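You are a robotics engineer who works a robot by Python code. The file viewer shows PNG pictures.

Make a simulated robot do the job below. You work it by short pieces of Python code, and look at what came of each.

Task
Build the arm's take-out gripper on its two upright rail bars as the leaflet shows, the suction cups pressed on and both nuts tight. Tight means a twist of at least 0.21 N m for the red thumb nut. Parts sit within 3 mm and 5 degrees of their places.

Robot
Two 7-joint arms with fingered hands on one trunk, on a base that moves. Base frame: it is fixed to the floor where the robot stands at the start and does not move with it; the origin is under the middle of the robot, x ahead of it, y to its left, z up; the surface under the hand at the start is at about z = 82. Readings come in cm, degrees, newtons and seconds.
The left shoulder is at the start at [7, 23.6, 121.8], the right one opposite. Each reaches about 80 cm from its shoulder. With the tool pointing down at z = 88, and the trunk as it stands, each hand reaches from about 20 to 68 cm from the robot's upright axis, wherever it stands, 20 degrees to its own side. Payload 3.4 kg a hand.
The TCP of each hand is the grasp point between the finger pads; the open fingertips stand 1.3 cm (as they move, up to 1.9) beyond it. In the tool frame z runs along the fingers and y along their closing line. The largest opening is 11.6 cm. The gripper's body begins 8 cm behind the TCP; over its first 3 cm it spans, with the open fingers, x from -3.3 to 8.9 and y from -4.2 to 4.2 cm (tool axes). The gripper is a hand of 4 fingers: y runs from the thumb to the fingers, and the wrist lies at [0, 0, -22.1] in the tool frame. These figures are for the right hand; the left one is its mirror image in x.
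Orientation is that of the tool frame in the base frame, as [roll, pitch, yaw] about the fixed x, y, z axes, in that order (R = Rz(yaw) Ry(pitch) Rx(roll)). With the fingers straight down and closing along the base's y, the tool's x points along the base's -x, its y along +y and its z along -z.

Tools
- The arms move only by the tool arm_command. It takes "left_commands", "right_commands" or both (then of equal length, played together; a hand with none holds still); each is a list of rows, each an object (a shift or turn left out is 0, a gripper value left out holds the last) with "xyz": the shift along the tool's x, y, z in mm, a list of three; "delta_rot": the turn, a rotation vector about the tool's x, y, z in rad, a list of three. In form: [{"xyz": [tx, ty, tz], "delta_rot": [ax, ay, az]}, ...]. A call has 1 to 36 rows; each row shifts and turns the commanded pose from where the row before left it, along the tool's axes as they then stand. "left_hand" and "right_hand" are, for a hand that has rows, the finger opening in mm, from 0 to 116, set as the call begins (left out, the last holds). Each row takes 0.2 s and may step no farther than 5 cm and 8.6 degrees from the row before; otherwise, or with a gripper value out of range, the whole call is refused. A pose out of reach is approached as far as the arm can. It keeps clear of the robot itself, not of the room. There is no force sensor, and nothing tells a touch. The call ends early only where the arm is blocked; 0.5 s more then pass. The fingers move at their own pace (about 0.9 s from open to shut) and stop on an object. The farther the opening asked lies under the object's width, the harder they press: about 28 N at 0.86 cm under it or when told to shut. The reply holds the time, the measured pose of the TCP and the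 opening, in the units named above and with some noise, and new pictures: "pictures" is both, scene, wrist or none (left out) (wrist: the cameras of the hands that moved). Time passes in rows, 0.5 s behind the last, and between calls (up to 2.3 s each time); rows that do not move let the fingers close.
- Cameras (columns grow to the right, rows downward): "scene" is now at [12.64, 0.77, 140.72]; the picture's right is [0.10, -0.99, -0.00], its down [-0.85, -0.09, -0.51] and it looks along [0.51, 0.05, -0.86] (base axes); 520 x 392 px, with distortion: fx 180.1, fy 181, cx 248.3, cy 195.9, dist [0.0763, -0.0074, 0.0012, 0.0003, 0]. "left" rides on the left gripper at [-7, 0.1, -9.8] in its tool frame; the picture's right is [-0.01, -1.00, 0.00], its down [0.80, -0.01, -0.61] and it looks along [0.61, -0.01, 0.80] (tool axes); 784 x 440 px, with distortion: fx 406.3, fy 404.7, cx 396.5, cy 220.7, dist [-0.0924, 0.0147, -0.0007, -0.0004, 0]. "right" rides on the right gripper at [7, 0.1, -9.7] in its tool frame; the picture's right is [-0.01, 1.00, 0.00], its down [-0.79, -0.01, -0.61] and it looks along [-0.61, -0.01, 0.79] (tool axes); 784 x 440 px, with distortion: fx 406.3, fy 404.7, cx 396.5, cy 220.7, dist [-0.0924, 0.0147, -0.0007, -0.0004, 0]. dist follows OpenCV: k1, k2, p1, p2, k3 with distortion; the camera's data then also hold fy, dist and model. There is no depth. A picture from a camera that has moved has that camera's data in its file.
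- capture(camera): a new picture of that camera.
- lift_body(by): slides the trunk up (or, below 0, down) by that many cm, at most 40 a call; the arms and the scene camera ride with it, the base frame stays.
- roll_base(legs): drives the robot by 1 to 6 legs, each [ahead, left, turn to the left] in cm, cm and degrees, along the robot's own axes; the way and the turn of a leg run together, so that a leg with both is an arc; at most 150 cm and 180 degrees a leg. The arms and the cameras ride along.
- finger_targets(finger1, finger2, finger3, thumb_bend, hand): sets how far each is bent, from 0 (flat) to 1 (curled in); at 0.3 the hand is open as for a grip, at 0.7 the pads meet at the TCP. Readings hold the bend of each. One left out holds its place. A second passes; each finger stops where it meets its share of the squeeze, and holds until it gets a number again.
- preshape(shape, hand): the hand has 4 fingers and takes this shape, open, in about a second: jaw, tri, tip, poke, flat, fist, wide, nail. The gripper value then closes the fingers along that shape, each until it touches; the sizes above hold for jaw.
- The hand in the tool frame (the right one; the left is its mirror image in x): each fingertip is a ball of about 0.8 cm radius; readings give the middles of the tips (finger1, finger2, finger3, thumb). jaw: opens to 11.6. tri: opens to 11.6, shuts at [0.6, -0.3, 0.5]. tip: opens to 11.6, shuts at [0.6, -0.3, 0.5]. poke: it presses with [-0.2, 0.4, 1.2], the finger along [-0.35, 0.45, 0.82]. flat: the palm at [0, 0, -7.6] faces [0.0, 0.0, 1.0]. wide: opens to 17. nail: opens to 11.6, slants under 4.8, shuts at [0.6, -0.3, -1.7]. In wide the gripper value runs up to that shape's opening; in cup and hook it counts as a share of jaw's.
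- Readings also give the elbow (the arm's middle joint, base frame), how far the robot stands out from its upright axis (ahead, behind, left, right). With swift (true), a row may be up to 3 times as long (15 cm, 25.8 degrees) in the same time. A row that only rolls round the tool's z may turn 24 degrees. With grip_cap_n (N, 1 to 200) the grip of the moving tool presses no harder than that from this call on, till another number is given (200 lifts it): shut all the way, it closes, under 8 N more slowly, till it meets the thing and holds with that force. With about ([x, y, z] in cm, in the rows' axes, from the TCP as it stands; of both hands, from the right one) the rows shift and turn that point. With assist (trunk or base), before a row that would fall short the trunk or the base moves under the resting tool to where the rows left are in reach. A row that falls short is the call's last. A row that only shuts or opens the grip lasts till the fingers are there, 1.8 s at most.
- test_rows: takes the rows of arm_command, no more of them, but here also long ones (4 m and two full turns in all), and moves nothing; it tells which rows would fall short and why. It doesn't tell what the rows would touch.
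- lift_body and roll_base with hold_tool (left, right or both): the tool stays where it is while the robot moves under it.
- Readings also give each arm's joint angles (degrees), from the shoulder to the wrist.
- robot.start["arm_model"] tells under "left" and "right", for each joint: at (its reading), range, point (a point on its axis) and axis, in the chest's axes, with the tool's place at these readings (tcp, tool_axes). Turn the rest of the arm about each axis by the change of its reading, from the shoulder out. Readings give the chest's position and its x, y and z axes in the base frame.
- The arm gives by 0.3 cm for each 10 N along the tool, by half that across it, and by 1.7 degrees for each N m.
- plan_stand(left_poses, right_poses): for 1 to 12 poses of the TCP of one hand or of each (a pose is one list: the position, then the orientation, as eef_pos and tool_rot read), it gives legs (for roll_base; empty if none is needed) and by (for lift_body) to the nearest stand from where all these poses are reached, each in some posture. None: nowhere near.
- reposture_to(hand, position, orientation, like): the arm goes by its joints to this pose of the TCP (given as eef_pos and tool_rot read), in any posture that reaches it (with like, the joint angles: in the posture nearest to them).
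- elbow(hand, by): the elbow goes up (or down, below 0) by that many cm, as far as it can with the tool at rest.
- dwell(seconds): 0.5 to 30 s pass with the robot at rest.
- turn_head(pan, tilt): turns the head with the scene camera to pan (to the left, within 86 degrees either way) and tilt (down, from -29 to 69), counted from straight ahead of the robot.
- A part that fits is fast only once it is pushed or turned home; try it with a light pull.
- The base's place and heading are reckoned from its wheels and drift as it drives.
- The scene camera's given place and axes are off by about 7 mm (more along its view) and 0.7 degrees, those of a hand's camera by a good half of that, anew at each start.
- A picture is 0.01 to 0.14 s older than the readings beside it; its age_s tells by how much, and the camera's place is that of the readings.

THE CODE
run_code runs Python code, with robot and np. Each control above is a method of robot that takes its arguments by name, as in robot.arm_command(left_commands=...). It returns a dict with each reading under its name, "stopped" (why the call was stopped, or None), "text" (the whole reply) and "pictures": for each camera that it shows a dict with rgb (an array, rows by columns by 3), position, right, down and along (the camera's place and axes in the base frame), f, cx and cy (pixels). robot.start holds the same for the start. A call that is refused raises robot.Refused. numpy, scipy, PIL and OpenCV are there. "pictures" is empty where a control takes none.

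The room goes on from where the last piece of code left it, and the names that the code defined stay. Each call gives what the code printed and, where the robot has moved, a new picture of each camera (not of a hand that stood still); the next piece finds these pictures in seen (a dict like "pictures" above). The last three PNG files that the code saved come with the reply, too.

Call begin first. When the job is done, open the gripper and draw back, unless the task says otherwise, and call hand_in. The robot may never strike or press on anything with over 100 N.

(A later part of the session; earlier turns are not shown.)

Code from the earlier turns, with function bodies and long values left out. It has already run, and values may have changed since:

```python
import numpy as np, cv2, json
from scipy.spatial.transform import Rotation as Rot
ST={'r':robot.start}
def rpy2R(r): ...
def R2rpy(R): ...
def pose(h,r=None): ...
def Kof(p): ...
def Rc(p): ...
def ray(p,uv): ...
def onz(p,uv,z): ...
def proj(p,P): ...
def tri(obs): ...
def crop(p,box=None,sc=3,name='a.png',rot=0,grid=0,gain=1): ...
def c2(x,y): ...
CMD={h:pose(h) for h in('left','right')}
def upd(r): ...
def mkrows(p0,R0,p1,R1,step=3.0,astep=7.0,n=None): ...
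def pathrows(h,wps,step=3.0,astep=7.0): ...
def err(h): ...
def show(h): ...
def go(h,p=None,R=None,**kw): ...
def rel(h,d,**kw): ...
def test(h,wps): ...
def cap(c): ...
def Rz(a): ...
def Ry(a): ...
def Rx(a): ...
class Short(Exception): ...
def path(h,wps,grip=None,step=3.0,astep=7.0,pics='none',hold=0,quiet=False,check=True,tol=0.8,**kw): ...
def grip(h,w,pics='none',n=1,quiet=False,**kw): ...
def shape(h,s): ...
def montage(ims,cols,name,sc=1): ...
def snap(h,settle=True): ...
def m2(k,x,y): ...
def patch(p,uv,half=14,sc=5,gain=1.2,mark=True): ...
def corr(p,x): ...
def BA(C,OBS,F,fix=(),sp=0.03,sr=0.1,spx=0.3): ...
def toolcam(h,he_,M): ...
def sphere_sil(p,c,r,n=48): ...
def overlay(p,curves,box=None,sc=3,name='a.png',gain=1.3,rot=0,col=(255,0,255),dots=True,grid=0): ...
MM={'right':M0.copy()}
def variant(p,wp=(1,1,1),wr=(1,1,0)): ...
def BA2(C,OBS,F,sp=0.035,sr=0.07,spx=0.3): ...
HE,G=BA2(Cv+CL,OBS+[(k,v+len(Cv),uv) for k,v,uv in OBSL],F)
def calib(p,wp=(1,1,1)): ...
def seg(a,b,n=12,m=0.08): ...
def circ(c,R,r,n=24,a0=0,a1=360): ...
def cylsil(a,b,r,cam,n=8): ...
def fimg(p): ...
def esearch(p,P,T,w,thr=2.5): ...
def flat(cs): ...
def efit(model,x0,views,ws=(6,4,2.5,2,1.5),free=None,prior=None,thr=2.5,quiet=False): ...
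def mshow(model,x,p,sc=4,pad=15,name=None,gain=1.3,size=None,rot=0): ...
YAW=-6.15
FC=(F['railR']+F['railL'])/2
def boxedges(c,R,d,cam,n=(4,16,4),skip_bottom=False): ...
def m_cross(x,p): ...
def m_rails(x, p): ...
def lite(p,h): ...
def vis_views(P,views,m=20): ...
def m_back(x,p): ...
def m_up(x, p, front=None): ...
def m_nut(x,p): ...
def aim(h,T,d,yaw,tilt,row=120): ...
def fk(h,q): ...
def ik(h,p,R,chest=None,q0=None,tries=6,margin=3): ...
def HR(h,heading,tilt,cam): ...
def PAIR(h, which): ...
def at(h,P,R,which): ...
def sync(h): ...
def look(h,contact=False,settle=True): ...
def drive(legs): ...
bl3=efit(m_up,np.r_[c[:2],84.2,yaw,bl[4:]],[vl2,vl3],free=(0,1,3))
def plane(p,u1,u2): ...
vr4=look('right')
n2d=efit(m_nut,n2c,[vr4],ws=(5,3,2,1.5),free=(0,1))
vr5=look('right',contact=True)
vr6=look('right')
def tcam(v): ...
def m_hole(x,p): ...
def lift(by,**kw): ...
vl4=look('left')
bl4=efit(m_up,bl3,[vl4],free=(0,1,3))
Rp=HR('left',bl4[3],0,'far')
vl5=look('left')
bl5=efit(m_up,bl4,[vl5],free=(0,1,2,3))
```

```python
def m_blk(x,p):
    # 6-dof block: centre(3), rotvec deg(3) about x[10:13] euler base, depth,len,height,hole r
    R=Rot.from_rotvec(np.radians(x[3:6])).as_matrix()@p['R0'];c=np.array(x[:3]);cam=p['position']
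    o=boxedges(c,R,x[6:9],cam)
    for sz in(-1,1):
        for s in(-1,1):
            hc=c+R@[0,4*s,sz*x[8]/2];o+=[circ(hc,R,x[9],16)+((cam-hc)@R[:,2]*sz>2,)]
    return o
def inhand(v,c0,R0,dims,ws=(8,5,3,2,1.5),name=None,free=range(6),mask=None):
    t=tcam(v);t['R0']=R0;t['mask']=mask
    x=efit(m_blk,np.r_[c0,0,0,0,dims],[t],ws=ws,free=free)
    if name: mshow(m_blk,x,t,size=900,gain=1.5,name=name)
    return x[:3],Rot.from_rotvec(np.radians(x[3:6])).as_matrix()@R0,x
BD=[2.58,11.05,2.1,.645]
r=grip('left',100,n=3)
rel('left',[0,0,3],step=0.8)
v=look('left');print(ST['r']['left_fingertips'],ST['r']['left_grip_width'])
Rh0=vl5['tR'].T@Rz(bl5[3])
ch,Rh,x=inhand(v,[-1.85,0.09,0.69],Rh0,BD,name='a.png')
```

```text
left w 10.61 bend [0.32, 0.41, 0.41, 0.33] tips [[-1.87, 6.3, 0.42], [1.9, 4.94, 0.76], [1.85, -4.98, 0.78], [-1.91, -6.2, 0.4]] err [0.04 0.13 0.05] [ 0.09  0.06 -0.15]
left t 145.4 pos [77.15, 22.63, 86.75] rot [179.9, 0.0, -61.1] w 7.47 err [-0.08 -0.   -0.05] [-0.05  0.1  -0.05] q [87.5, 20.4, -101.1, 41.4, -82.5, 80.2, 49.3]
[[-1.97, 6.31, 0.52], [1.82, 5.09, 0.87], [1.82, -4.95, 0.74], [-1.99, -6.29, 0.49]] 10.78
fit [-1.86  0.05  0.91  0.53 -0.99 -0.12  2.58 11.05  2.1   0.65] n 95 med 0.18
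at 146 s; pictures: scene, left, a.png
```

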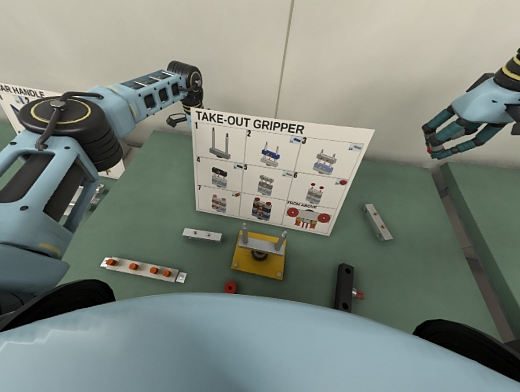

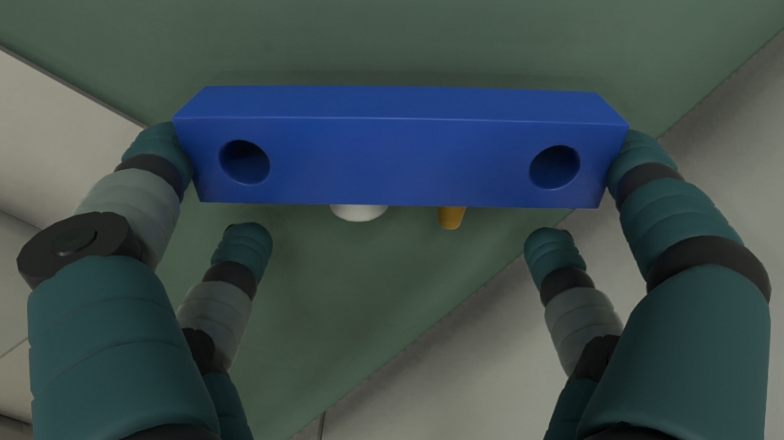

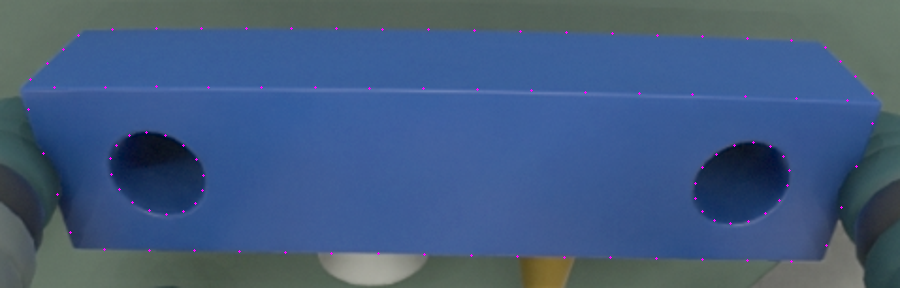

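```python
path('left',[([75,33,92],None),([64,35,99],None)],step=2.5)
v=look('left');ch,Rh,x=inhand(v,ch,Rh,BD)
lift(7)
drive([[-24,0,0]])
v=look('left');ch,Rh,x=inhand(v,ch,Rh,BD);print(ST['r']['left_fingertips'])
```

```text
left t 149.8 pos [64.05, 34.94, 99.16] rot [-179.9, -0.1, -61.1] w 10.52 err [ 0.05 -0.06  0.16] [-0.03 -0.14 -0.03] q [104.9, 63.1, -99.7, 91.8, -83.2, 93.3, 57.0]
fit [-1.89  0.15  1.14  0.03 -1.25  0.02  2.58 11.05  2.1   0.65] n 96 med 0.15
chest [14.59, -0.05, 122.76]
left t 151.9 pos [64.11, 34.92, 106.09] rot [180.0, 0.0, -61.1] w 10.6 err [0. 0. 0.] [0. 0. 0.] q [105.1, 63.0, -99.8, 91.7, -83.1, 93.3, 57.0]
right t 151.9 pos [62.12, -37.98, 111.01] rot [179.9, 0.1, 180.0] w 0.22 err [0. 0. 0.] [0. 0. 0.] q [121.2, 67.1, -111.0, 92.5, -77.9, 97.3, 114.2]
base [-9.49, -0.03, 0.2] chest [-9.22, 0.04, 122.84]
left t 154.7 pos [40.11, 35.09, 106.18] rot [-180.0, -0.1, -61.1] w 10.07 err [0. 0. 0.] [0. 0. 0.] q [105.1, 63.2, -99.8, 91.8, -83.1, 93.3, 56.9]
right t 154.7 pos [38.25, -37.83, 111.13] rot [-179.9, -0.2, -180.0] w 0.22 err [0. 0. 0.] [0. 0. 0.] q [121.2, 67.0, -110.9, 92.5, -77.9, 97.5, 114.3]
fit [-1.91  0.08  1.22 -0.16 -1.07  0.05  2.58 11.05  2.1   0.65] n 96 med 0.19
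[[-1.91, 6.33, 0.43], [1.86, 4.85, 0.68], [1.94, -4.81, 0.75], [-1.89, -6.2, 0.43]]
at 155 s; pictures: scene, right, left
```

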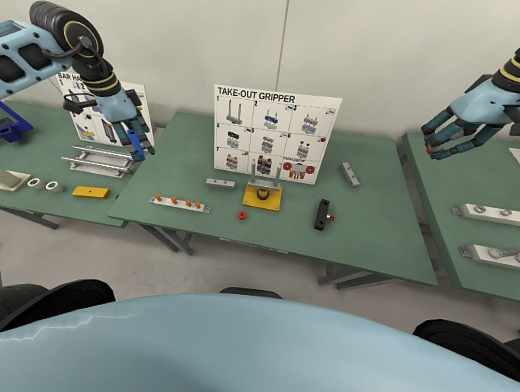

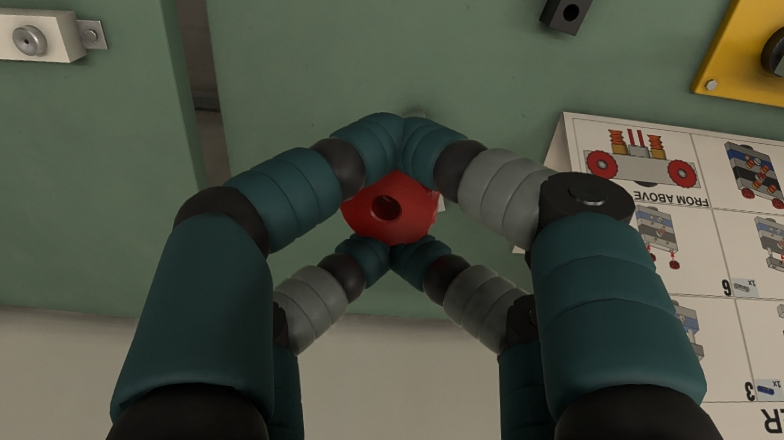

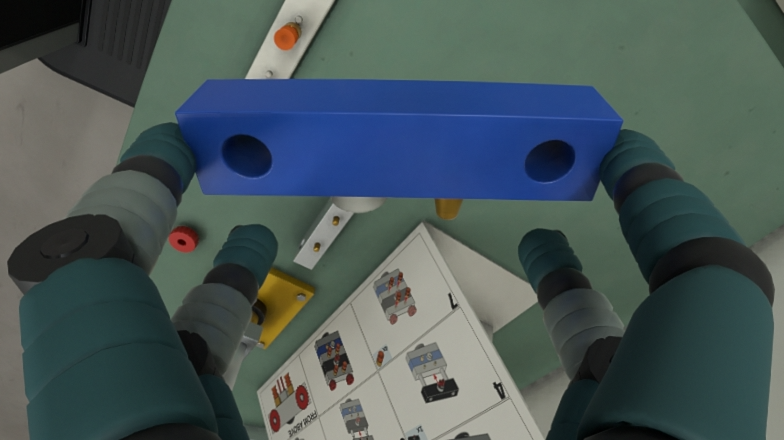

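```python
Rp=CMD['left'][1]
Rlev=HR('left',118.9,0,'far')
rows,_=pathrows('left',[([48,34,92],Rlev)],step=2.6);
path('left',[([48,34,91],Rlev)],step=2.6,check=False)
go('left',[48,34,84.4],Rlev,step=1.1,check=False)
v=look('left',contact=True);ch,Rh,x=inhand(v,ch,Rh,BD);print(ST['r']['left_fingertips'],ST['r']['left_bend'],'centre world',v['tp']+v['tR']@ch)
```

```text
left t 157.3 pos [48.04, 33.97, 91.07] rot [179.9, 0.0, -61.1] w 10.33 err [ 0.04 -0.03  0.07] [-0.05  0.09 -0.  ] q [86.1, 43.9, -102.1, 62.7, -85.6, 75.4, 47.2]
left t 159.2 pos [47.89, 33.88, 84.52] rot [179.9, -0.1, -61.1] w 10.19 err [-0.11 -0.12  0.12] [-0.14  0.04 -0.  ] q [78.4, 39.3, -102.4, 55.0, -85.9, 68.5, 44.5]
fit [-1.89  0.08  1.3   0.46  1.87 -0.07  2.58 11.05  2.1   0.65] n 96 med 0.18
[[-1.89, 6.21, 0.45], [1.88, 4.69, 0.63], [1.91, -4.94, 0.71], [-1.9, -6.08, 0.41]] [0.33, 0.42, 0.42, 0.35] centre world [47.02 35.51 83.11]
at 160 s; pictures: scene, left
```

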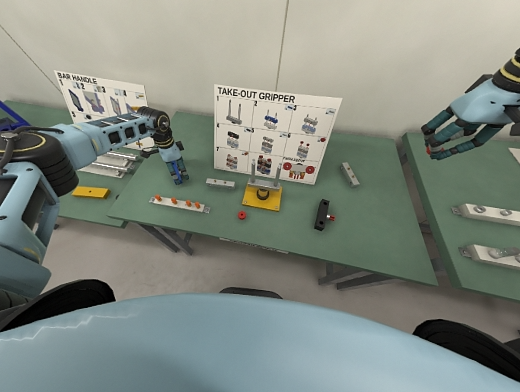

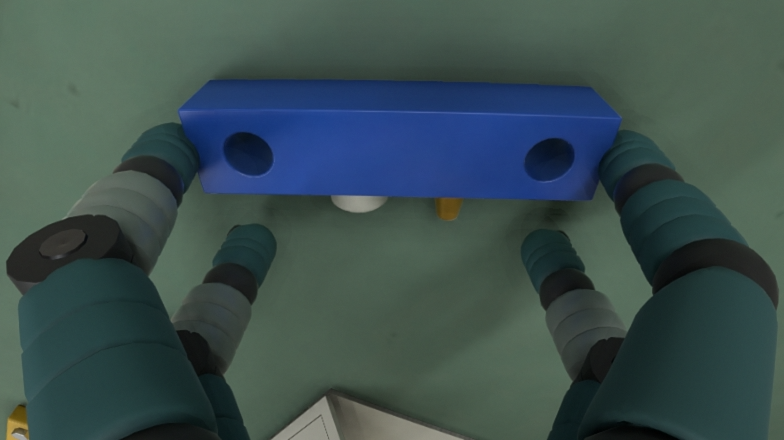

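```python
grip('left',126,n=2)
Rn=HR('right',0,0,'near')
path('right',[([30,-12,105],Rn),([27.5,-9,90],Rn)])
v=look('right');t=tcam(v)
xh=efit(m_hole,np.r_[onz(t,(386,207),-.2),0,0,.435],[t],ws=(4,3,2,1.5),free=(0,1,2))
crop(v,(260,90,540,300),3,'a.png',gain=1.6);print(ST['r']['right_fingertips'])
```

```text
left w 12.65 bend [0.25, 0.25, 0.26, 0.31] tips [[-2.0, 7.11, 0.21], [1.92, 7.13, 0.21], [1.89, -7.02, 0.19], [-1.87, -7.15, 0.18]] err [-0.07 -0.15  0.15] [ 0. -0. -0.]
right t 165.7 pos [27.62, -8.93, 90.26] rot [-179.9, -0.2, 179.9] w 0.22 err [0.12 0.07 0.26] [-0.1  0.2 -0.1] q [82.5, 37.5, -102.4, 117.8, -103.6, 77.9, 172.6]
fit [-0.16 -0.56  0.26  0.    0.    0.43] n 22 med 0.75
[[1.88, 0.29, 0.31], [-1.84, 0.07, 0.07], [-1.98, -0.89, 0.27], [1.98, -0.52, 0.23]]
at 166 s; pictures: scene, right, left, a.png
```

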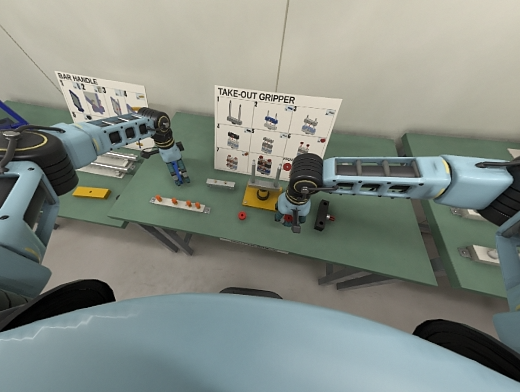

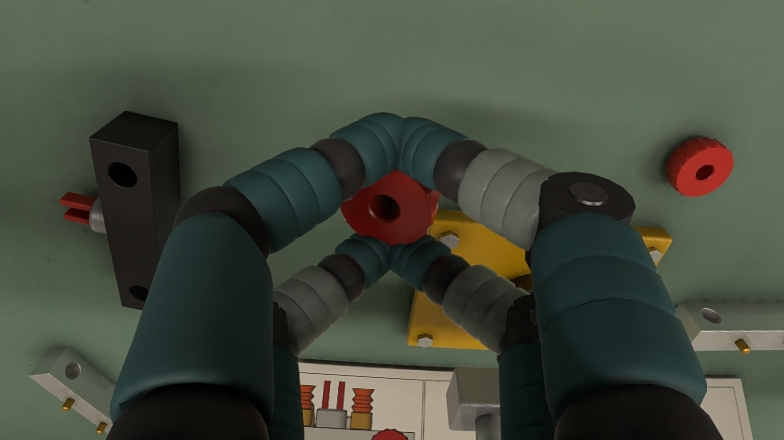

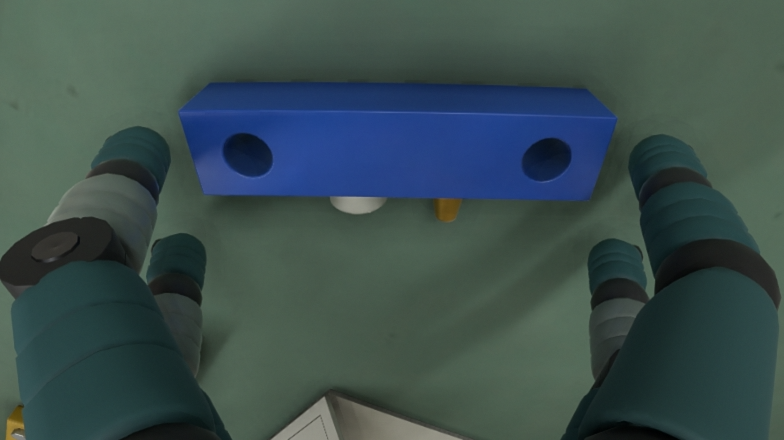

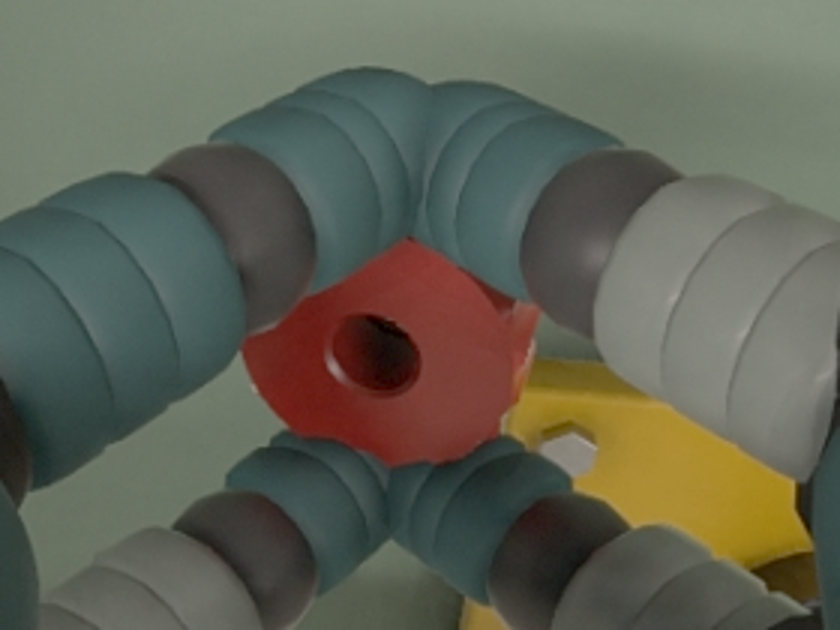

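```python
go('right',[27.5,-9,83.7],Rn,step=1.0,hold=1)
grip('right',42,n=3)
rel('right',[0,0,4],step=1.5)
v=look('right')
```

```text
right t 168.1 pos [27.62, -9.0, 83.71] rot [-180.0, 0.2, -179.9] w 0.22 err [0.12 0.   0.01] [ 0.  -0.2  0.1] q [75.5, 35.1, -106.5, 111.8, -111.7, 71.9, 172.1]
right w 2.84 bend [0.63, 0.63, 0.63, 0.6] tips [[1.86, 1.87, 0.34], [-1.9, 1.82, 0.31], [-1.9, -1.92, 0.27], [1.92, -2.18, 0.38]] err [ 0.1  -0.01 -0.01] [ 0.  -0.2  0.1]
right t 171.2 pos [27.58, -8.91, 87.78] rot [-180.0, 0.2, -179.9] w 4.07 err [0.08 0.09 0.08] [ 0.  -0.2  0.1] q [79.0, 37.0, -103.3, 116.2, -107.6, 76.2, 172.5]
at 172 s; pictures: scene, right
```

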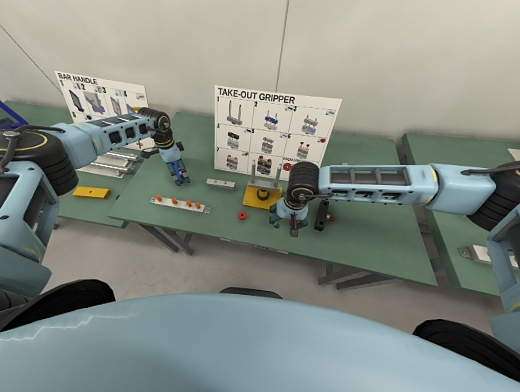

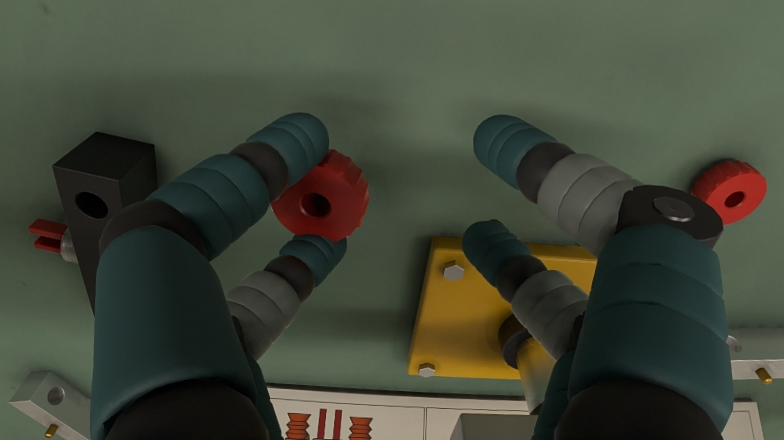

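```python
t=tcam(v)
def m_nut6(x,p):
    R=Rot.from_euler('xy',x[3:5],degrees=True).as_matrix();c=np.array(x[:3])
    return [circ(c,R,.435,16)+(True,),circ(c,R,1.43,36)+(True,)]
xn=efit(m_nut6,np.r_[onz(t,(315.5,204),0),-15,0],[t],ws=(6,4,3,2,1.5))
mshow(m_nut6,xn,t,size=400,gain=1.6,name='a.png',pad=25)
print(ST['r']['right_fingertips'],ST['r']['right_bend'])
go('right',[27.5,-9,83.75],Rn,step=1.0,hold=1)
def fingers(h,**kw):
    r=upd(robot.finger_targets(hand=h,**kw));print(h,'bend',r[h+'_bend'],'tips',r[h+'_fingertips'],'w',r[h+'_grip_width']);return r
fingers('right',finger3=0.4)
v=look('right',contact=True)
```

```text
fit [ 0.11 -2.6   0.05 -7.26  3.62] n 46 med 0.47
[[1.88, 2.72, 0.41], [-1.95, 2.73, 0.38], [-1.83, -2.74, 0.4], [1.85, -2.84, 0.46]] [0.57, 0.57, 0.57, 0.56]
right t 173.0 pos [27.58, -8.98, 83.77] rot [-180.0, 0.2, -179.9] w 4.06 err [0.08 0.02 0.02] [ 0.  -0.2  0.1] q [76.2, 35.1, -107.1, 112.0, -111.3, 71.6, 172.3]
right bend [0.57, 0.57, 0.49, 0.56] tips [[1.88, 2.72, 0.41], [-1.95, 2.73, 0.38], [-1.87, -3.87, 0.52], [1.98, -2.79, 0.36]] w 4.03
at 174 s; pictures: scene, right, a.png
```

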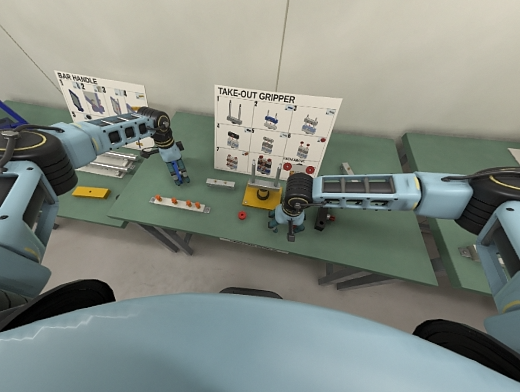

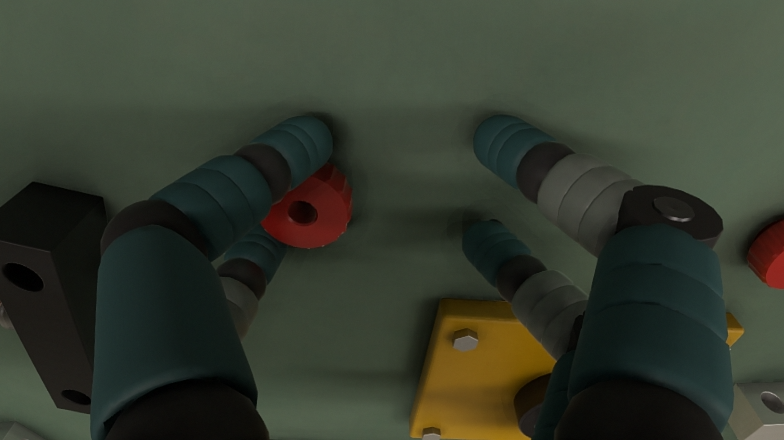

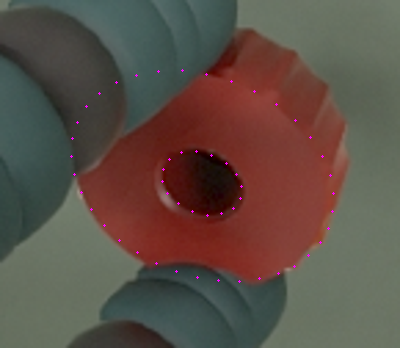

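```python
fingers('right',finger3=0.3)
upd(robot.dwell(seconds=1));print(ST['r']['right_fingertips'])
v1=look('right',contact=True)
rel('right',[-0.6,0.3,0],step=0.5)
rel('right',[0,0,1.2],step=0.6)
v2=look('right')
montage([crop(v,(180,90,440,300),3,None,gain=1.6) for v in(v1,v2)],2,'a.png')
```

```text
right bend [0.57, 0.57, 0.38, 0.56] tips [[1.88, 2.72, 0.41], [-1.95, 2.73, 0.38], [-1.89, -5.35, 0.58], [1.98, -2.79, 0.36]] w 4.03
[[1.88, 2.72, 0.41], [-1.95, 2.73, 0.38], [-1.89, -6.03, 0.61], [1.98, -2.79, 0.36]]
right t 178.7 pos [27.04, -8.88, 83.69] rot [-180.0, 0.2, -179.9] w 4.03 err [ 0.14 -0.18 -0.06] [ 0.  -0.2  0.1] q [74.4, 35.2, -105.5, 112.8, -112.6, 73.0, 173.0]
right t 179.5 pos [27.0, -8.69, 84.82] rot [-180.0, 0.2, -179.9] w 4.03 err [ 0.1   0.01 -0.13] [ 0.  -0.2  0.1] q [75.3, 35.6, -104.6, 114.0, -111.6, 74.2, 173.2]
at 180 s; pictures: scene, right, a.png
```

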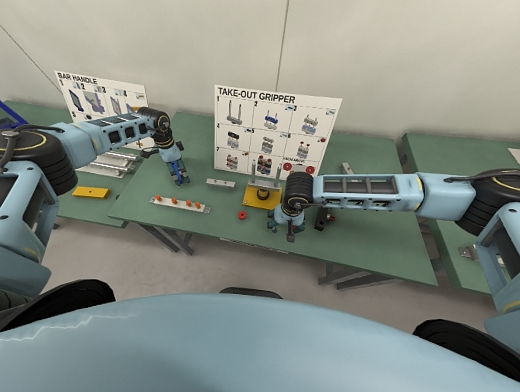

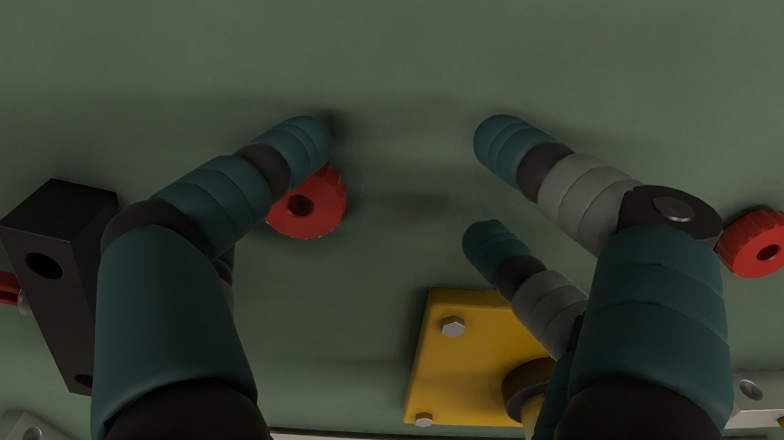

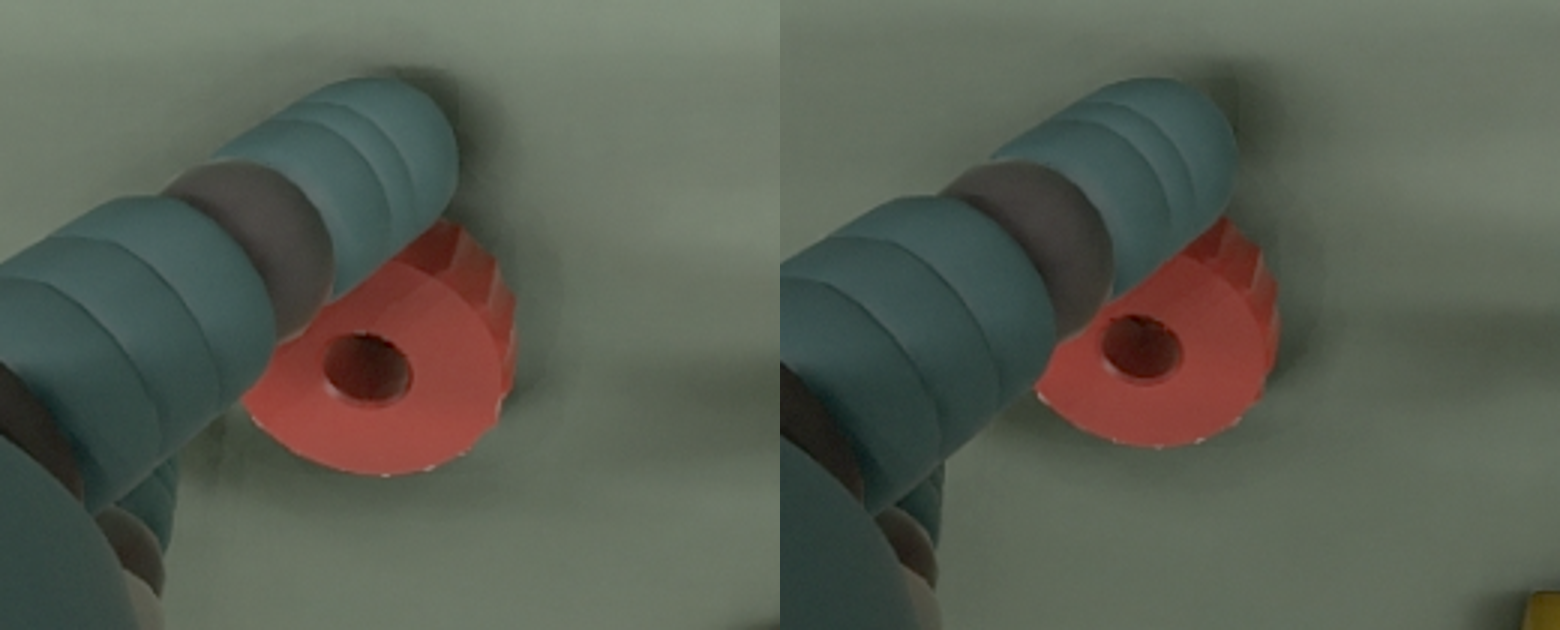

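```python
rel('right',[0,0,6]);shape('right','jaw');grip('right',116,grip_cap_n=200)
go('right',[30,-9,107],HR('right',20,0,'near'))
def m_fix(x,p):
    R=Rz(x[3]);c=np.array(x[:3]);cam=p['position'];o=boxedges(c+[0,0,-12.03],R,[2.5,11.03,2.05],cam)
    for s in(-1,1):
        t=c+R@[0,4*s,0];o+=cylsil(t-[0,0,.2],t-[0,0,1.2],.39,cam,5)+cylsil(t-[0,0,2.6],t-[0,0,10],.6,cam,10)+[circ(t,np.eye(3),.28,12)+(True,)]
    return o
FV=[]
for hd in(20,90,160):
    R=HR('right',hd,0,'near');p=FC+Rz(hd)@[-2.5,0,0];p[2]=106.5
    go('right',p,R,quiet=True);FV.append(look('right'))
    efit(m_fix,np.r_[FC,YAW],FV[-1:],ws=(12,8,5,3,2,1.5))
fx=efit(m_fix,np.r_[FC,YAW],FV,ws=(12,8,5,3,2,1.5))
montage([mshow(m_fix,fx,p,size=500) for p in FV],3,'a.png')
```

```text
right t 180.9 pos [26.98, -8.89, 90.94] rot [179.9, 0.2, -179.9] w 4.03 err [ 0.07 -0.2   0.01] [ 0.1  -0.13  0.07] q [78.4, 38.8, -96.9, 120.1, -105.5, 82.3, 173.0]
right jaw w 11.43 bend [0.31, 0.31, 0.3, 0.31] tips [[1.86, 6.5, 0.51], [-1.96, 6.47, 0.43], [-1.88, -6.6, 0.49], [1.93, -6.66, 0.52]]
right w 11.55 bend [0.3, 0.3, 0.3, 0.3] tips [[1.92, 6.66, 0.45], [-1.77, 6.57, 0.43], [-1.88, -6.6, 0.49], [1.93, -6.66, 0.52]] err [ 0.09 -0.22  0.03] [-0.   -0.13  0.07]
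right t 183.9 pos [30.17, -9.23, 106.99] rot [179.7, 0.1, -160.1] w 11.55 err [ 0.17 -0.23 -0.01] [ 0.32  0.01 -0.1 ] q [93.1, 38.2, -81.4, 115.5, -83.4, 98.0, 148.3]
fit [ 39.54  -1.09 102.    -6.23] n 141 med 0.2
fit [ 39.55  -1.04 102.06  -6.22] n 130 med 0.26
fit [ 39.46  -0.98 102.02  -6.17] n 141 med 0.23
fit [ 39.54  -1.07 102.08  -6.31] n 392 med 0.46
at 193 s; pictures: scene, right, a.png
```

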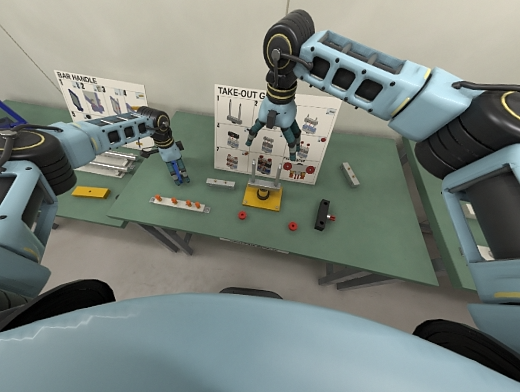

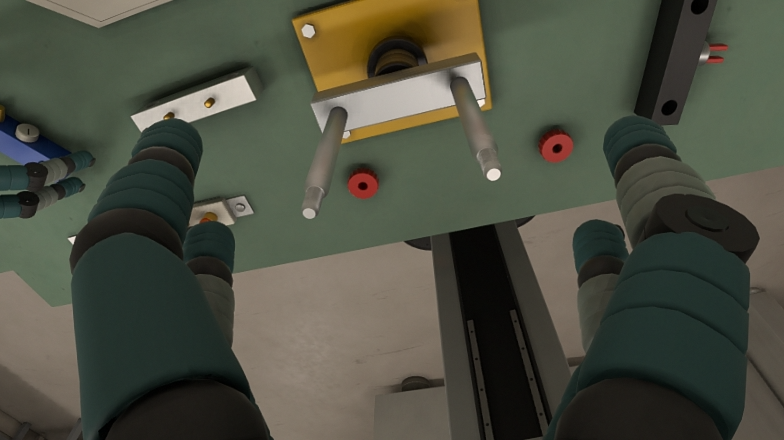

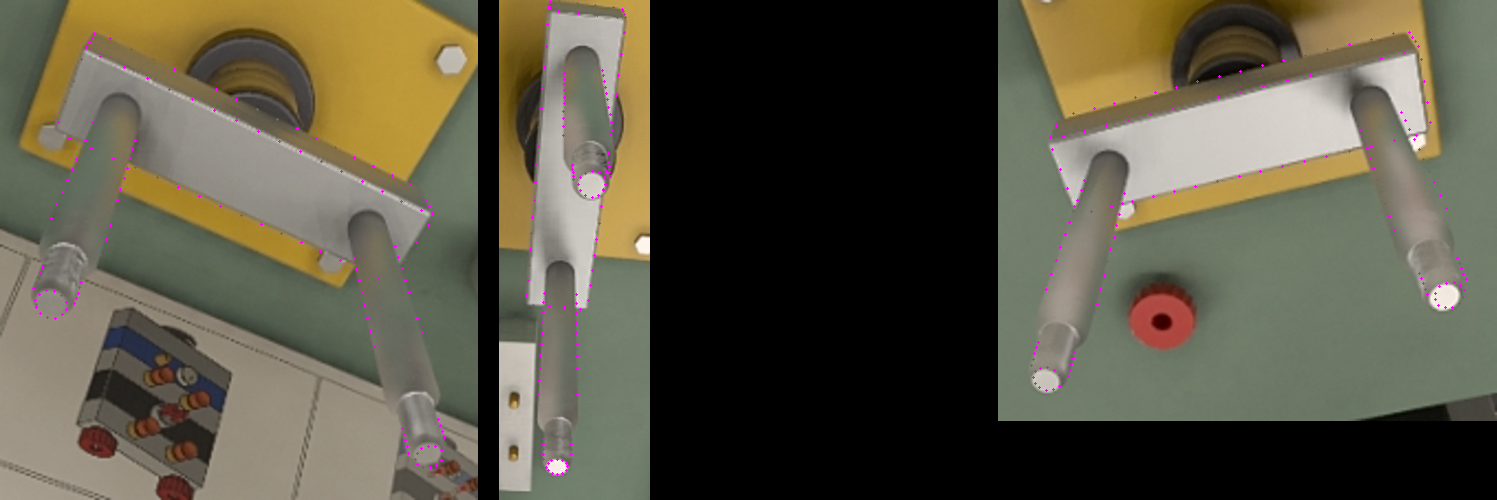

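```python
FC=np.array([39.52,-1.04,102.03]);YAW=-6.2;RF=Rz(YAW)
go('right',[36,-22,108],HR('right',60,0,'near'))
v=look('left');ch,Rh,x=inhand(v,ch,Rh,BD)
cw=v['tp']+v['tR']@ch;Rw=v['tR']@Rh;yw=R2rpy(Rw);print(cw,yw)
shape('left','jaw');grip('left',116)
Rp=HR('left',yw[2],0,'far')
go('left',at('left',[cw[0],cw[1],83.1],Rp,'cam'),Rp,step=.6,hold=1)
grip('left',0,n=2,grip_cap_n=200)
v=look('left',contact=True);ch,Rh,x=inhand(v,[-1.9,0,.5],Rh0,BD)
rel('left',[0,0,1],step=.5)
for i in range(3):
    v=look('left');ch,Rh,x=inhand(v,ch,Rh,BD);print(ST['r']['time_s'],ST['r']['left_fingertips'],ST['r']['left_grip_width'])
    upd(robot.dwell(seconds=3))
```

```text
right t 197.3 pos [36.06, -22.18, 107.94] rot [-179.9, 0.2, -119.9] w 11.55 err [ 0.06 -0.18 -0.06] [ 0.12 -0.19  0.1 ] q [94.9, 55.1, -81.9, 107.3, -83.9, 100.3, 83.0]
fit [-1.84  0.1   1.37 -0.58  1.41  0.06  2.58 11.05  2.1   0.65] n 96 med 0.19
[47.04 35.52 83.15] [ -0.22  -0.07 119.02]
left jaw w 11.53 bend [0.3, 0.3, 0.3, 0.3] tips [[-1.93, 6.66, 0.37], [1.85, 6.57, 0.43], [1.89, -6.57, 0.43], [-1.92, -6.66, 0.44]]
left w 11.53 bend [0.3, 0.3, 0.3, 0.3] tips [[-1.93, 6.66, 0.37], [1.85, 6.57, 0.43], [1.89, -6.57, 0.43], [-1.92, -6.66, 0.44]] err [ 0.03 -0.04  0.1 ] [0.   0.   0.01]
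left t 199.8 pos [47.97, 33.73, 83.65] rot [-180.0, 0.0, -61.1] w 11.5 err [ 0.01 -0.13  0.05] [ 0.   -0.   -0.12] q [79.1, 38.9, -104.6, 54.8, -84.6, 67.4, 44.6]
left w 10.66 bend [0.3, 0.4, 0.4, 0.29] tips [[-1.88, 6.62, 0.47], [1.81, 5.2, 0.42], [1.94, -5.29, 0.49], [-1.9, -6.71, 0.39]] err [-0.01 -0.15  0.04] [ 0.   -0.   -0.12]
fit [-1.91 -0.03  0.48  0.26 -0.   -0.06  2.58 11.05  2.1   0.65] n 96 med 0.25
left t 202.5 pos [48.01, 33.74, 84.52] rot [-180.0, 0.0, -61.1] w 9.19 err [ 0.05 -0.12 -0.08] [ 0.   -0.   -0.12] q [80.2, 39.6, -104.5, 56.1, -84.7, 68.4, 45.1]
fit [ -2.01  -0.12   0.58  -0.28 -13.94  -0.     2.58  11.05   2.1    0.65] n 48 med 0.29
203.3 [[-1.87, 6.42, 0.42], [1.97, 2.01, 0.5], [1.83, -2.07, 0.42], [-1.85, -6.61, 0.51]] 8.51
fit [-2.13  0.1   0.55  2.89 -2.55 -0.89  2.58 11.05  2.1   0.65] n 45 med 0.24
207.8 [[-1.86, 6.18, 0.61], [1.85, 0.41, 0.39], [1.85, -0.55, 0.35], [-1.89, -5.95, 0.57]] 7.15
fit [-2.13  0.1   0.55 -0.23 -0.47  0.1   2.58 11.05  2.1   0.65] n 46 med 0.15
211.3 [[-1.86, 6.18, 0.61], [1.85, 0.41, 0.39], [1.85, -0.55, 0.35], [-1.89, -5.95, 0.57]] 7.15
at 214 s; pictures: scene, right, left
```

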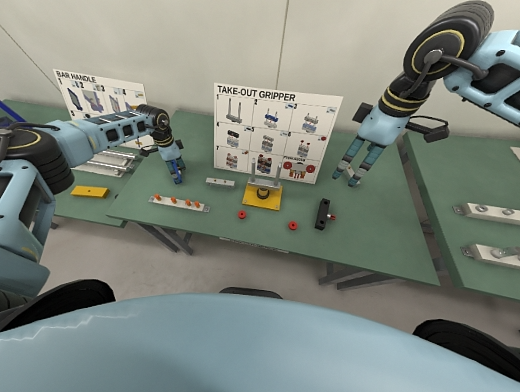

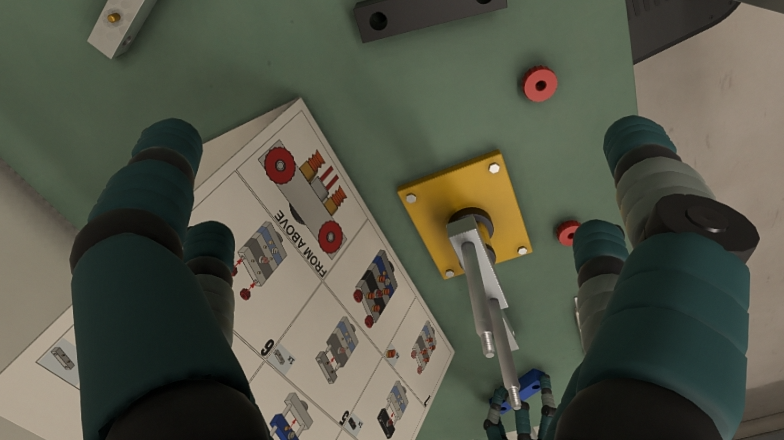

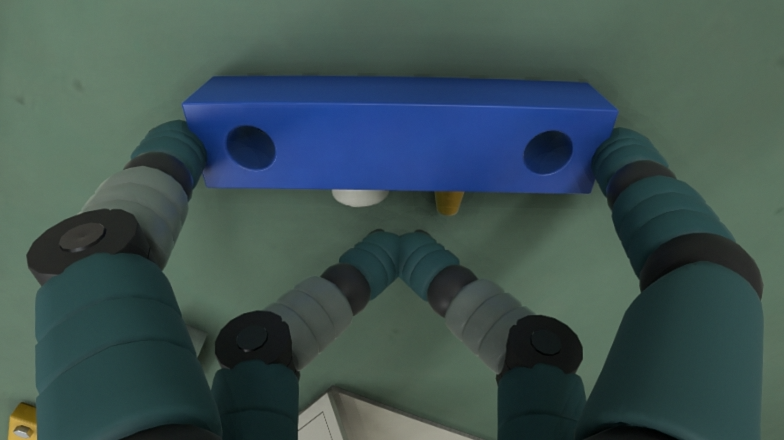

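```python
def settle(h,maxt=10,tol=0.12,quiet=False):
    t0=ST['r']['time_s'];last=np.array(ST['r'][h+'_fingertips']);n=0
    while ST['r']['time_s']-t0<maxt:
        r=upd(robot.dwell(seconds=0.8));cur=np.array(r[h+'_fingertips'])
        if not quiet: print('  ',r['time_s'],cur[:,1],cur[:,2],r[h+'_grip_width'])
        n=n+1 if np.abs(cur-last).max()<tol else 0;last=cur
        if n>=2: break
    return cur
v=look('left',contact=True);c_,R_,x=inhand(v,[-1.9,0.1,1.5],Rh0,BD);print('world',v['tp']+v['tR']@c_)
grip('left',116);settle('left',quiet=True)
v=look('left');c_,R_,x=inhand(v,[-1.9,0.1,1.45],Rh0,BD);cw=v['tp']+v['tR']@c_;yw=R2rpy(v['tR']@R_);print('world',cw,yw)
Rp=HR('left',yw[2],0,'far')
go('left',at('left',[cw[0],cw[1],83.1],Rp,'cam'),Rp,step=.6,hold=1)
grip('left',0);settle('left')
v=look('left',contact=True);ch,Rh,x=inhand(v,[-1.9,0,.5],Rh0,BD)
rel('left',[0,0,1],step=.5)
for i in range(3):
    v=look('left');ch,Rh,x=inhand(v,ch,Rh,BD);print(ST['r']['time_s'],ST['r']['left_fingertips'],ST['r']['left_grip_width'])
    upd(robot.dwell(seconds=3))
```

```text
fit [-1.94  0.06  1.53  0.45 -0.03 -0.09  2.58 11.05  2.1   0.65] n 95 med 0.17
world [46.97 35.48 83.08]
left w 11.6 bend [0.3, 0.3, 0.3, 0.27] tips [[-1.86, 6.63, 0.52], [1.88, 6.62, 0.5], [1.97, -6.56, 0.48], [-1.91, -6.61, 0.48]] err [-0.01 -0.11 -0.06] [ 0.   -0.02 -0.09]
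fit [-1.94  0.07  1.49  0.28 -0.11 -0.04  2.58 11.05  2.1   0.65] n 96 med 0.17
world [46.97 35.49 83.09] [ -0.23  -0.16 119.06]
left t 219.3 pos [47.87, 33.94, 83.57] rot [179.9, 0.0, -61.1] w 11.5 err [-0.02  0.12 -0.03] [-0.05  0.09 -0.16] q [78.9, 39.0, -104.5, 54.8, -84.6, 67.5, 44.6]
left w 10.79 bend [0.29, 0.37, 0.37, 0.31] tips [[-1.95, 6.75, 0.36], [1.95, 5.49, 0.51], [1.9, -5.39, 0.46], [-1.91, -6.53, 0.5]] err [-0.01  0.13 -0.04] [ 0.   -0.   -0.16]
   221.0 [ 6.75  4.38 -4.54 -6.53] [0.36 0.47 0.51 0.5 ] 10.07
   221.8 [ 6.75  3.42 -3.36 -6.53] [0.36 0.45 0.54 0.5 ] 9.36
   222.6 [ 6.75  2.33 -2.24 -6.53] [0.36 0.45 0.55 0.5 ] 8.55
   223.4 [ 6.75  1.14 -0.97 -6.53] [0.36 0.58 0.47 0.5 ] 7.76
   224.2 [ 6.51  0.65 -0.37 -6.  ] [0.47 0.43 0.39 0.63] 7.26
   225.0 [ 6.41  0.65 -0.37 -5.97] [0.49 0.43 0.39 0.51] 7.15
   225.8 [ 6.41  0.65 -0.37 -5.97] [0.49 0.43 0.39 0.51] 7.15
   226.6 [ 6.41  0.65 -0.37 -5.97] [0.49 0.43 0.39 0.51] 7.15
fit [-1.86  0.18  0.52  0.61  0.04 -0.08  2.58 11.05  2.1   0.65] n 96 med 0.18
left t 228.2 pos [47.9, 33.9, 84.54] rot [-179.9, 0.0, -61.1] w 7.15 err [ 0.01  0.08 -0.06] [ 0.05 -0.09 -0.16] q [80.1, 40.0, -104.4, 56.6, -84.9, 68.3, 45.3]
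fit [-1.87  0.18  0.55  0.13 -0.34  0.03  2.58 11.05  2.1   0.65] n 96 med 0.16
228.7 [[-1.96, 6.41, 0.49], [1.94, 0.65, 0.43], [1.9, -0.37, 0.39], [-1.9, -5.97, 0.51]] 7.15
fit [-1.87  0.18  0.55 -0.03  0.01  0.01  2.58 11.05  2.1   0.65] n 96 med 0.15
232.2 [[-1.96, 6.41, 0.49], [1.94, 0.65, 0.43], [1.9, -0.37, 0.39], [-1.9, -5.97, 0.51]] 7.15
fit [-1.87  0.19  0.55  0.06  0.   -0.03  2.58 11.05  2.1   0.65] n 95 med 0.17
235.7 [[-1.96, 6.41, 0.49], [1.94, 0.65, 0.43], [1.9, -0.37, 0.39], [-1.9, -5.97, 0.51]] 7.17
at 239 s; pictures: scene
```

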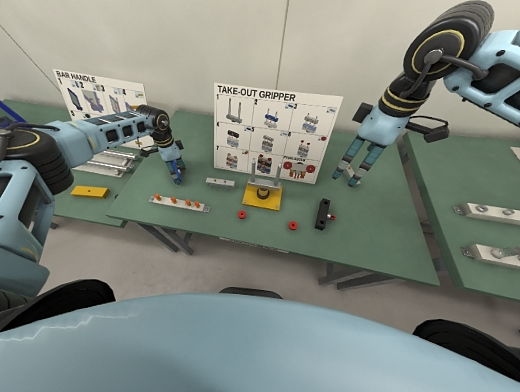

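```python
def tool_for(c,R,ch,Rh):
    Rt=R@Rh.T;return np.array(c,float)-Rt@ch,Rt
pT,RT=tool_for([FC[0],FC[1],107.2],RF,ch,Rh)
path('left',[([46,32,100],None),([42,20,108],HR('left',60,0,'far')),(pT,RT)],step=2.5,astep=6)
v=look('left');ch,Rh,x=inhand(v,ch,Rh,BD)
def held_mask(v,ch,Rh,dims,grow=6):
    t=tcam(v);h=np.array(dims[:3])/2
    P=np.array([ch+Rh@(h*[a,b,c]) for a in(-1,1) for b in(-1,1) for c in(-1,1)])
    m=np.zeros(v['rgb'].shape[:2],np.uint8);cv2.fillConvexPoly(m,cv2.convexHull(proj(t,P).astype(np.int32)),1)
    return cv2.dilate(m,np.ones((2*grow+1,)*2,np.uint8))>0
v['mask']=held_mask(v,ch,Rh,BD)
fx=efit(m_fix,np.r_[FC,YAW],[v],ws=(5,3,2,1.5))
mshow(m_fix,fx,v,size=800,name='a.png')
print('block',v['tp']+v['tR']@ch,R2rpy(v['tR']@Rh))
```

```text
left t 245.7 pos [37.66, -0.93, 107.82] rot [179.6, -0.6, 174.0] w 7.14 err [0.01 0.1  0.06] [-0.29  0.3   0.34] q [101.6, 11.1, -90.4, 80.4, -79.0, 94.2, -26.7]
fit [-1.87  0.2   0.62  0.68  0.09 -0.01  2.58 11.05  2.1   0.65] n 96 med 0.35
fit [ 39.5   -1.01 101.91  -6.12] n 89 med 0.24
block [ 39.52  -0.96 107.13] [-0.89  0.31 -5.9 ]
at 246 s; pictures: scene, left, a.png
```

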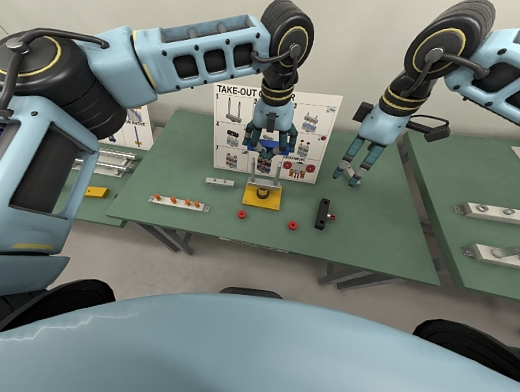

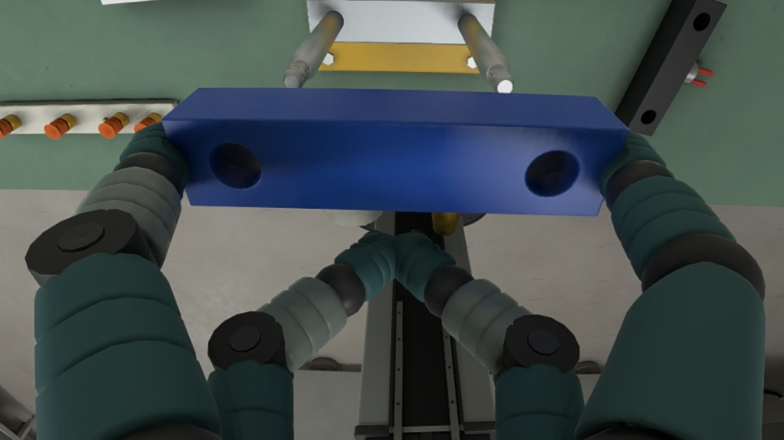

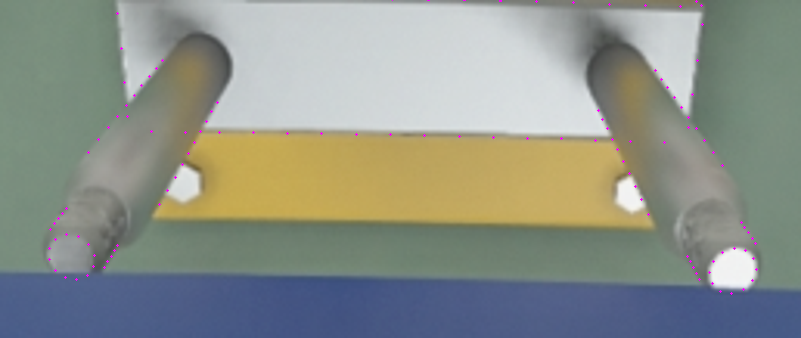

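```python
def put(h,z,dxy=(0,0),step=.5,**kw):
    p,R=tool_for(np.r_[FC[:2]+dxy,z],RF,ch,Rh);return go(h,p,R,step=step,**kw)
def status(h,dims,contact=True,name=None,upd_=True,ws=(8,5,3,2,1.5)):
    global ch,Rh
    v=look(h,contact=contact);c_,R_,x=inhand(v,ch,Rh,dims,name=name,ws=ws)
    if upd_: ch,Rh=c_,R_
    print('block rel fixture',RF.T@(v['tp']+v['tR']@c_-[FC[0],FC[1],0]),R2rpy(RF.T@v['tR']@R_),'hand err',*err(h));return v
put('left',103.8,step=1)
v=status('left',BD,contact=False)
put('left',102.0,step=.4)
v=status('left',BD)
```

```text
left t 247.7 pos [37.57, -1.18, 104.46] rot [178.8, -0.2, 173.9] w 7.14 err [-0.07 -0.13  0.04] [-0.2  -0.02  0.25] q [98.9, 11.0, -92.8, 81.9, -81.7, 91.2, -25.7]
fit [-1.87  0.19  0.63 -0.24 -0.35  0.13  2.58 11.05  2.1   0.65] n 96 med 0.34
block rel fixture [ -0.05  -0.1  103.73] [ 0.06 -0.4   0.14] hand err [-0.04 -0.11  0.04] [-0.17 -0.01  0.2 ]
left t 249.6 pos [37.73, -1.05, 102.76] rot [178.8, -0.3, 173.9] w 7.14 err [ 0.08 -0.01  0.11] [ 0.02 -0.29  0.11] q [97.3, 11.1, -93.9, 82.1, -83.0, 89.6, -25.7]
fit [-1.87  0.2   0.63  0.    0.12 -0.03  2.58 11.05  2.1   0.65] n 96 med 0.39
block rel fixture [  0.07  -0.01 102.08] [ 0.08 -0.18  0.13] hand err [ 0.08 -0.04  0.11] [ 0.02 -0.29  0.11]
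at 250 s; pictures: scene, left
```

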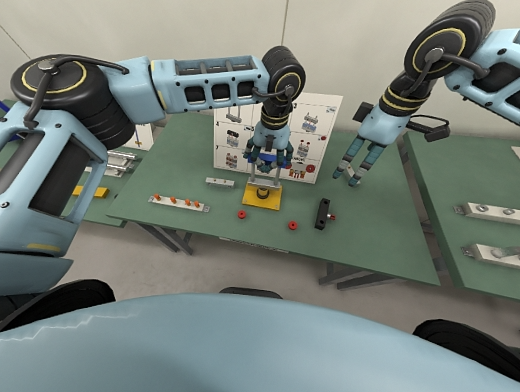

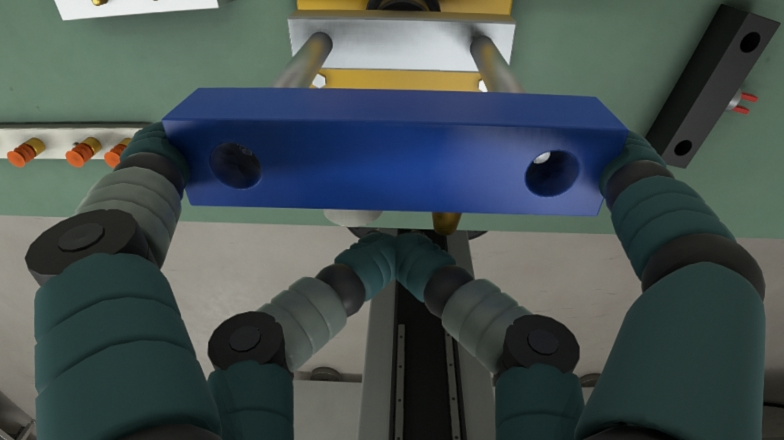

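```python
for z in(100.7,99.4):
    put('left',z,step=.35)
    v=status('left',BD,upd_=False)
```

```text
left t 251.4 pos [37.69, -1.09, 101.38] rot [178.8, -0.5, 173.9] w 7.14 err [ 0.04 -0.04  0.04] [0.05 0.03 0.15] q [96.1, 11.0, -94.8, 82.2, -83.9, 88.5, -25.6]
fit [-1.87  0.19  0.64  0.03  0.11  0.07  2.58 11.05  2.1   0.65] n 94 med 0.34
block rel fixture [  0.01  -0.05 100.68] [ 0.08  0.1  -0.01] hand err [ 0.03 -0.04  0.02] [0.05 0.03 0.15]
left t 253.0 pos [37.61, -1.04, 100.18] rot [178.8, -0.5, 173.9] w 7.14 err [-0.04  0.01  0.14] [0.05 0.03 0.15] q [94.9, 11.0, -95.6, 82.2, -84.8, 87.3, -25.6]
fit [-1.86  0.2   0.65  0.29  0.11 -0.06  2.58 11.05  2.1   0.65] n 84 med 0.31
block rel fixture [-0.01  0.04 99.43] [-0.19  0.11  0.2 ] hand err [-0.04  0.01  0.12] [0.05 0.03 0.15]
at 254 s; pictures: scene, left
```

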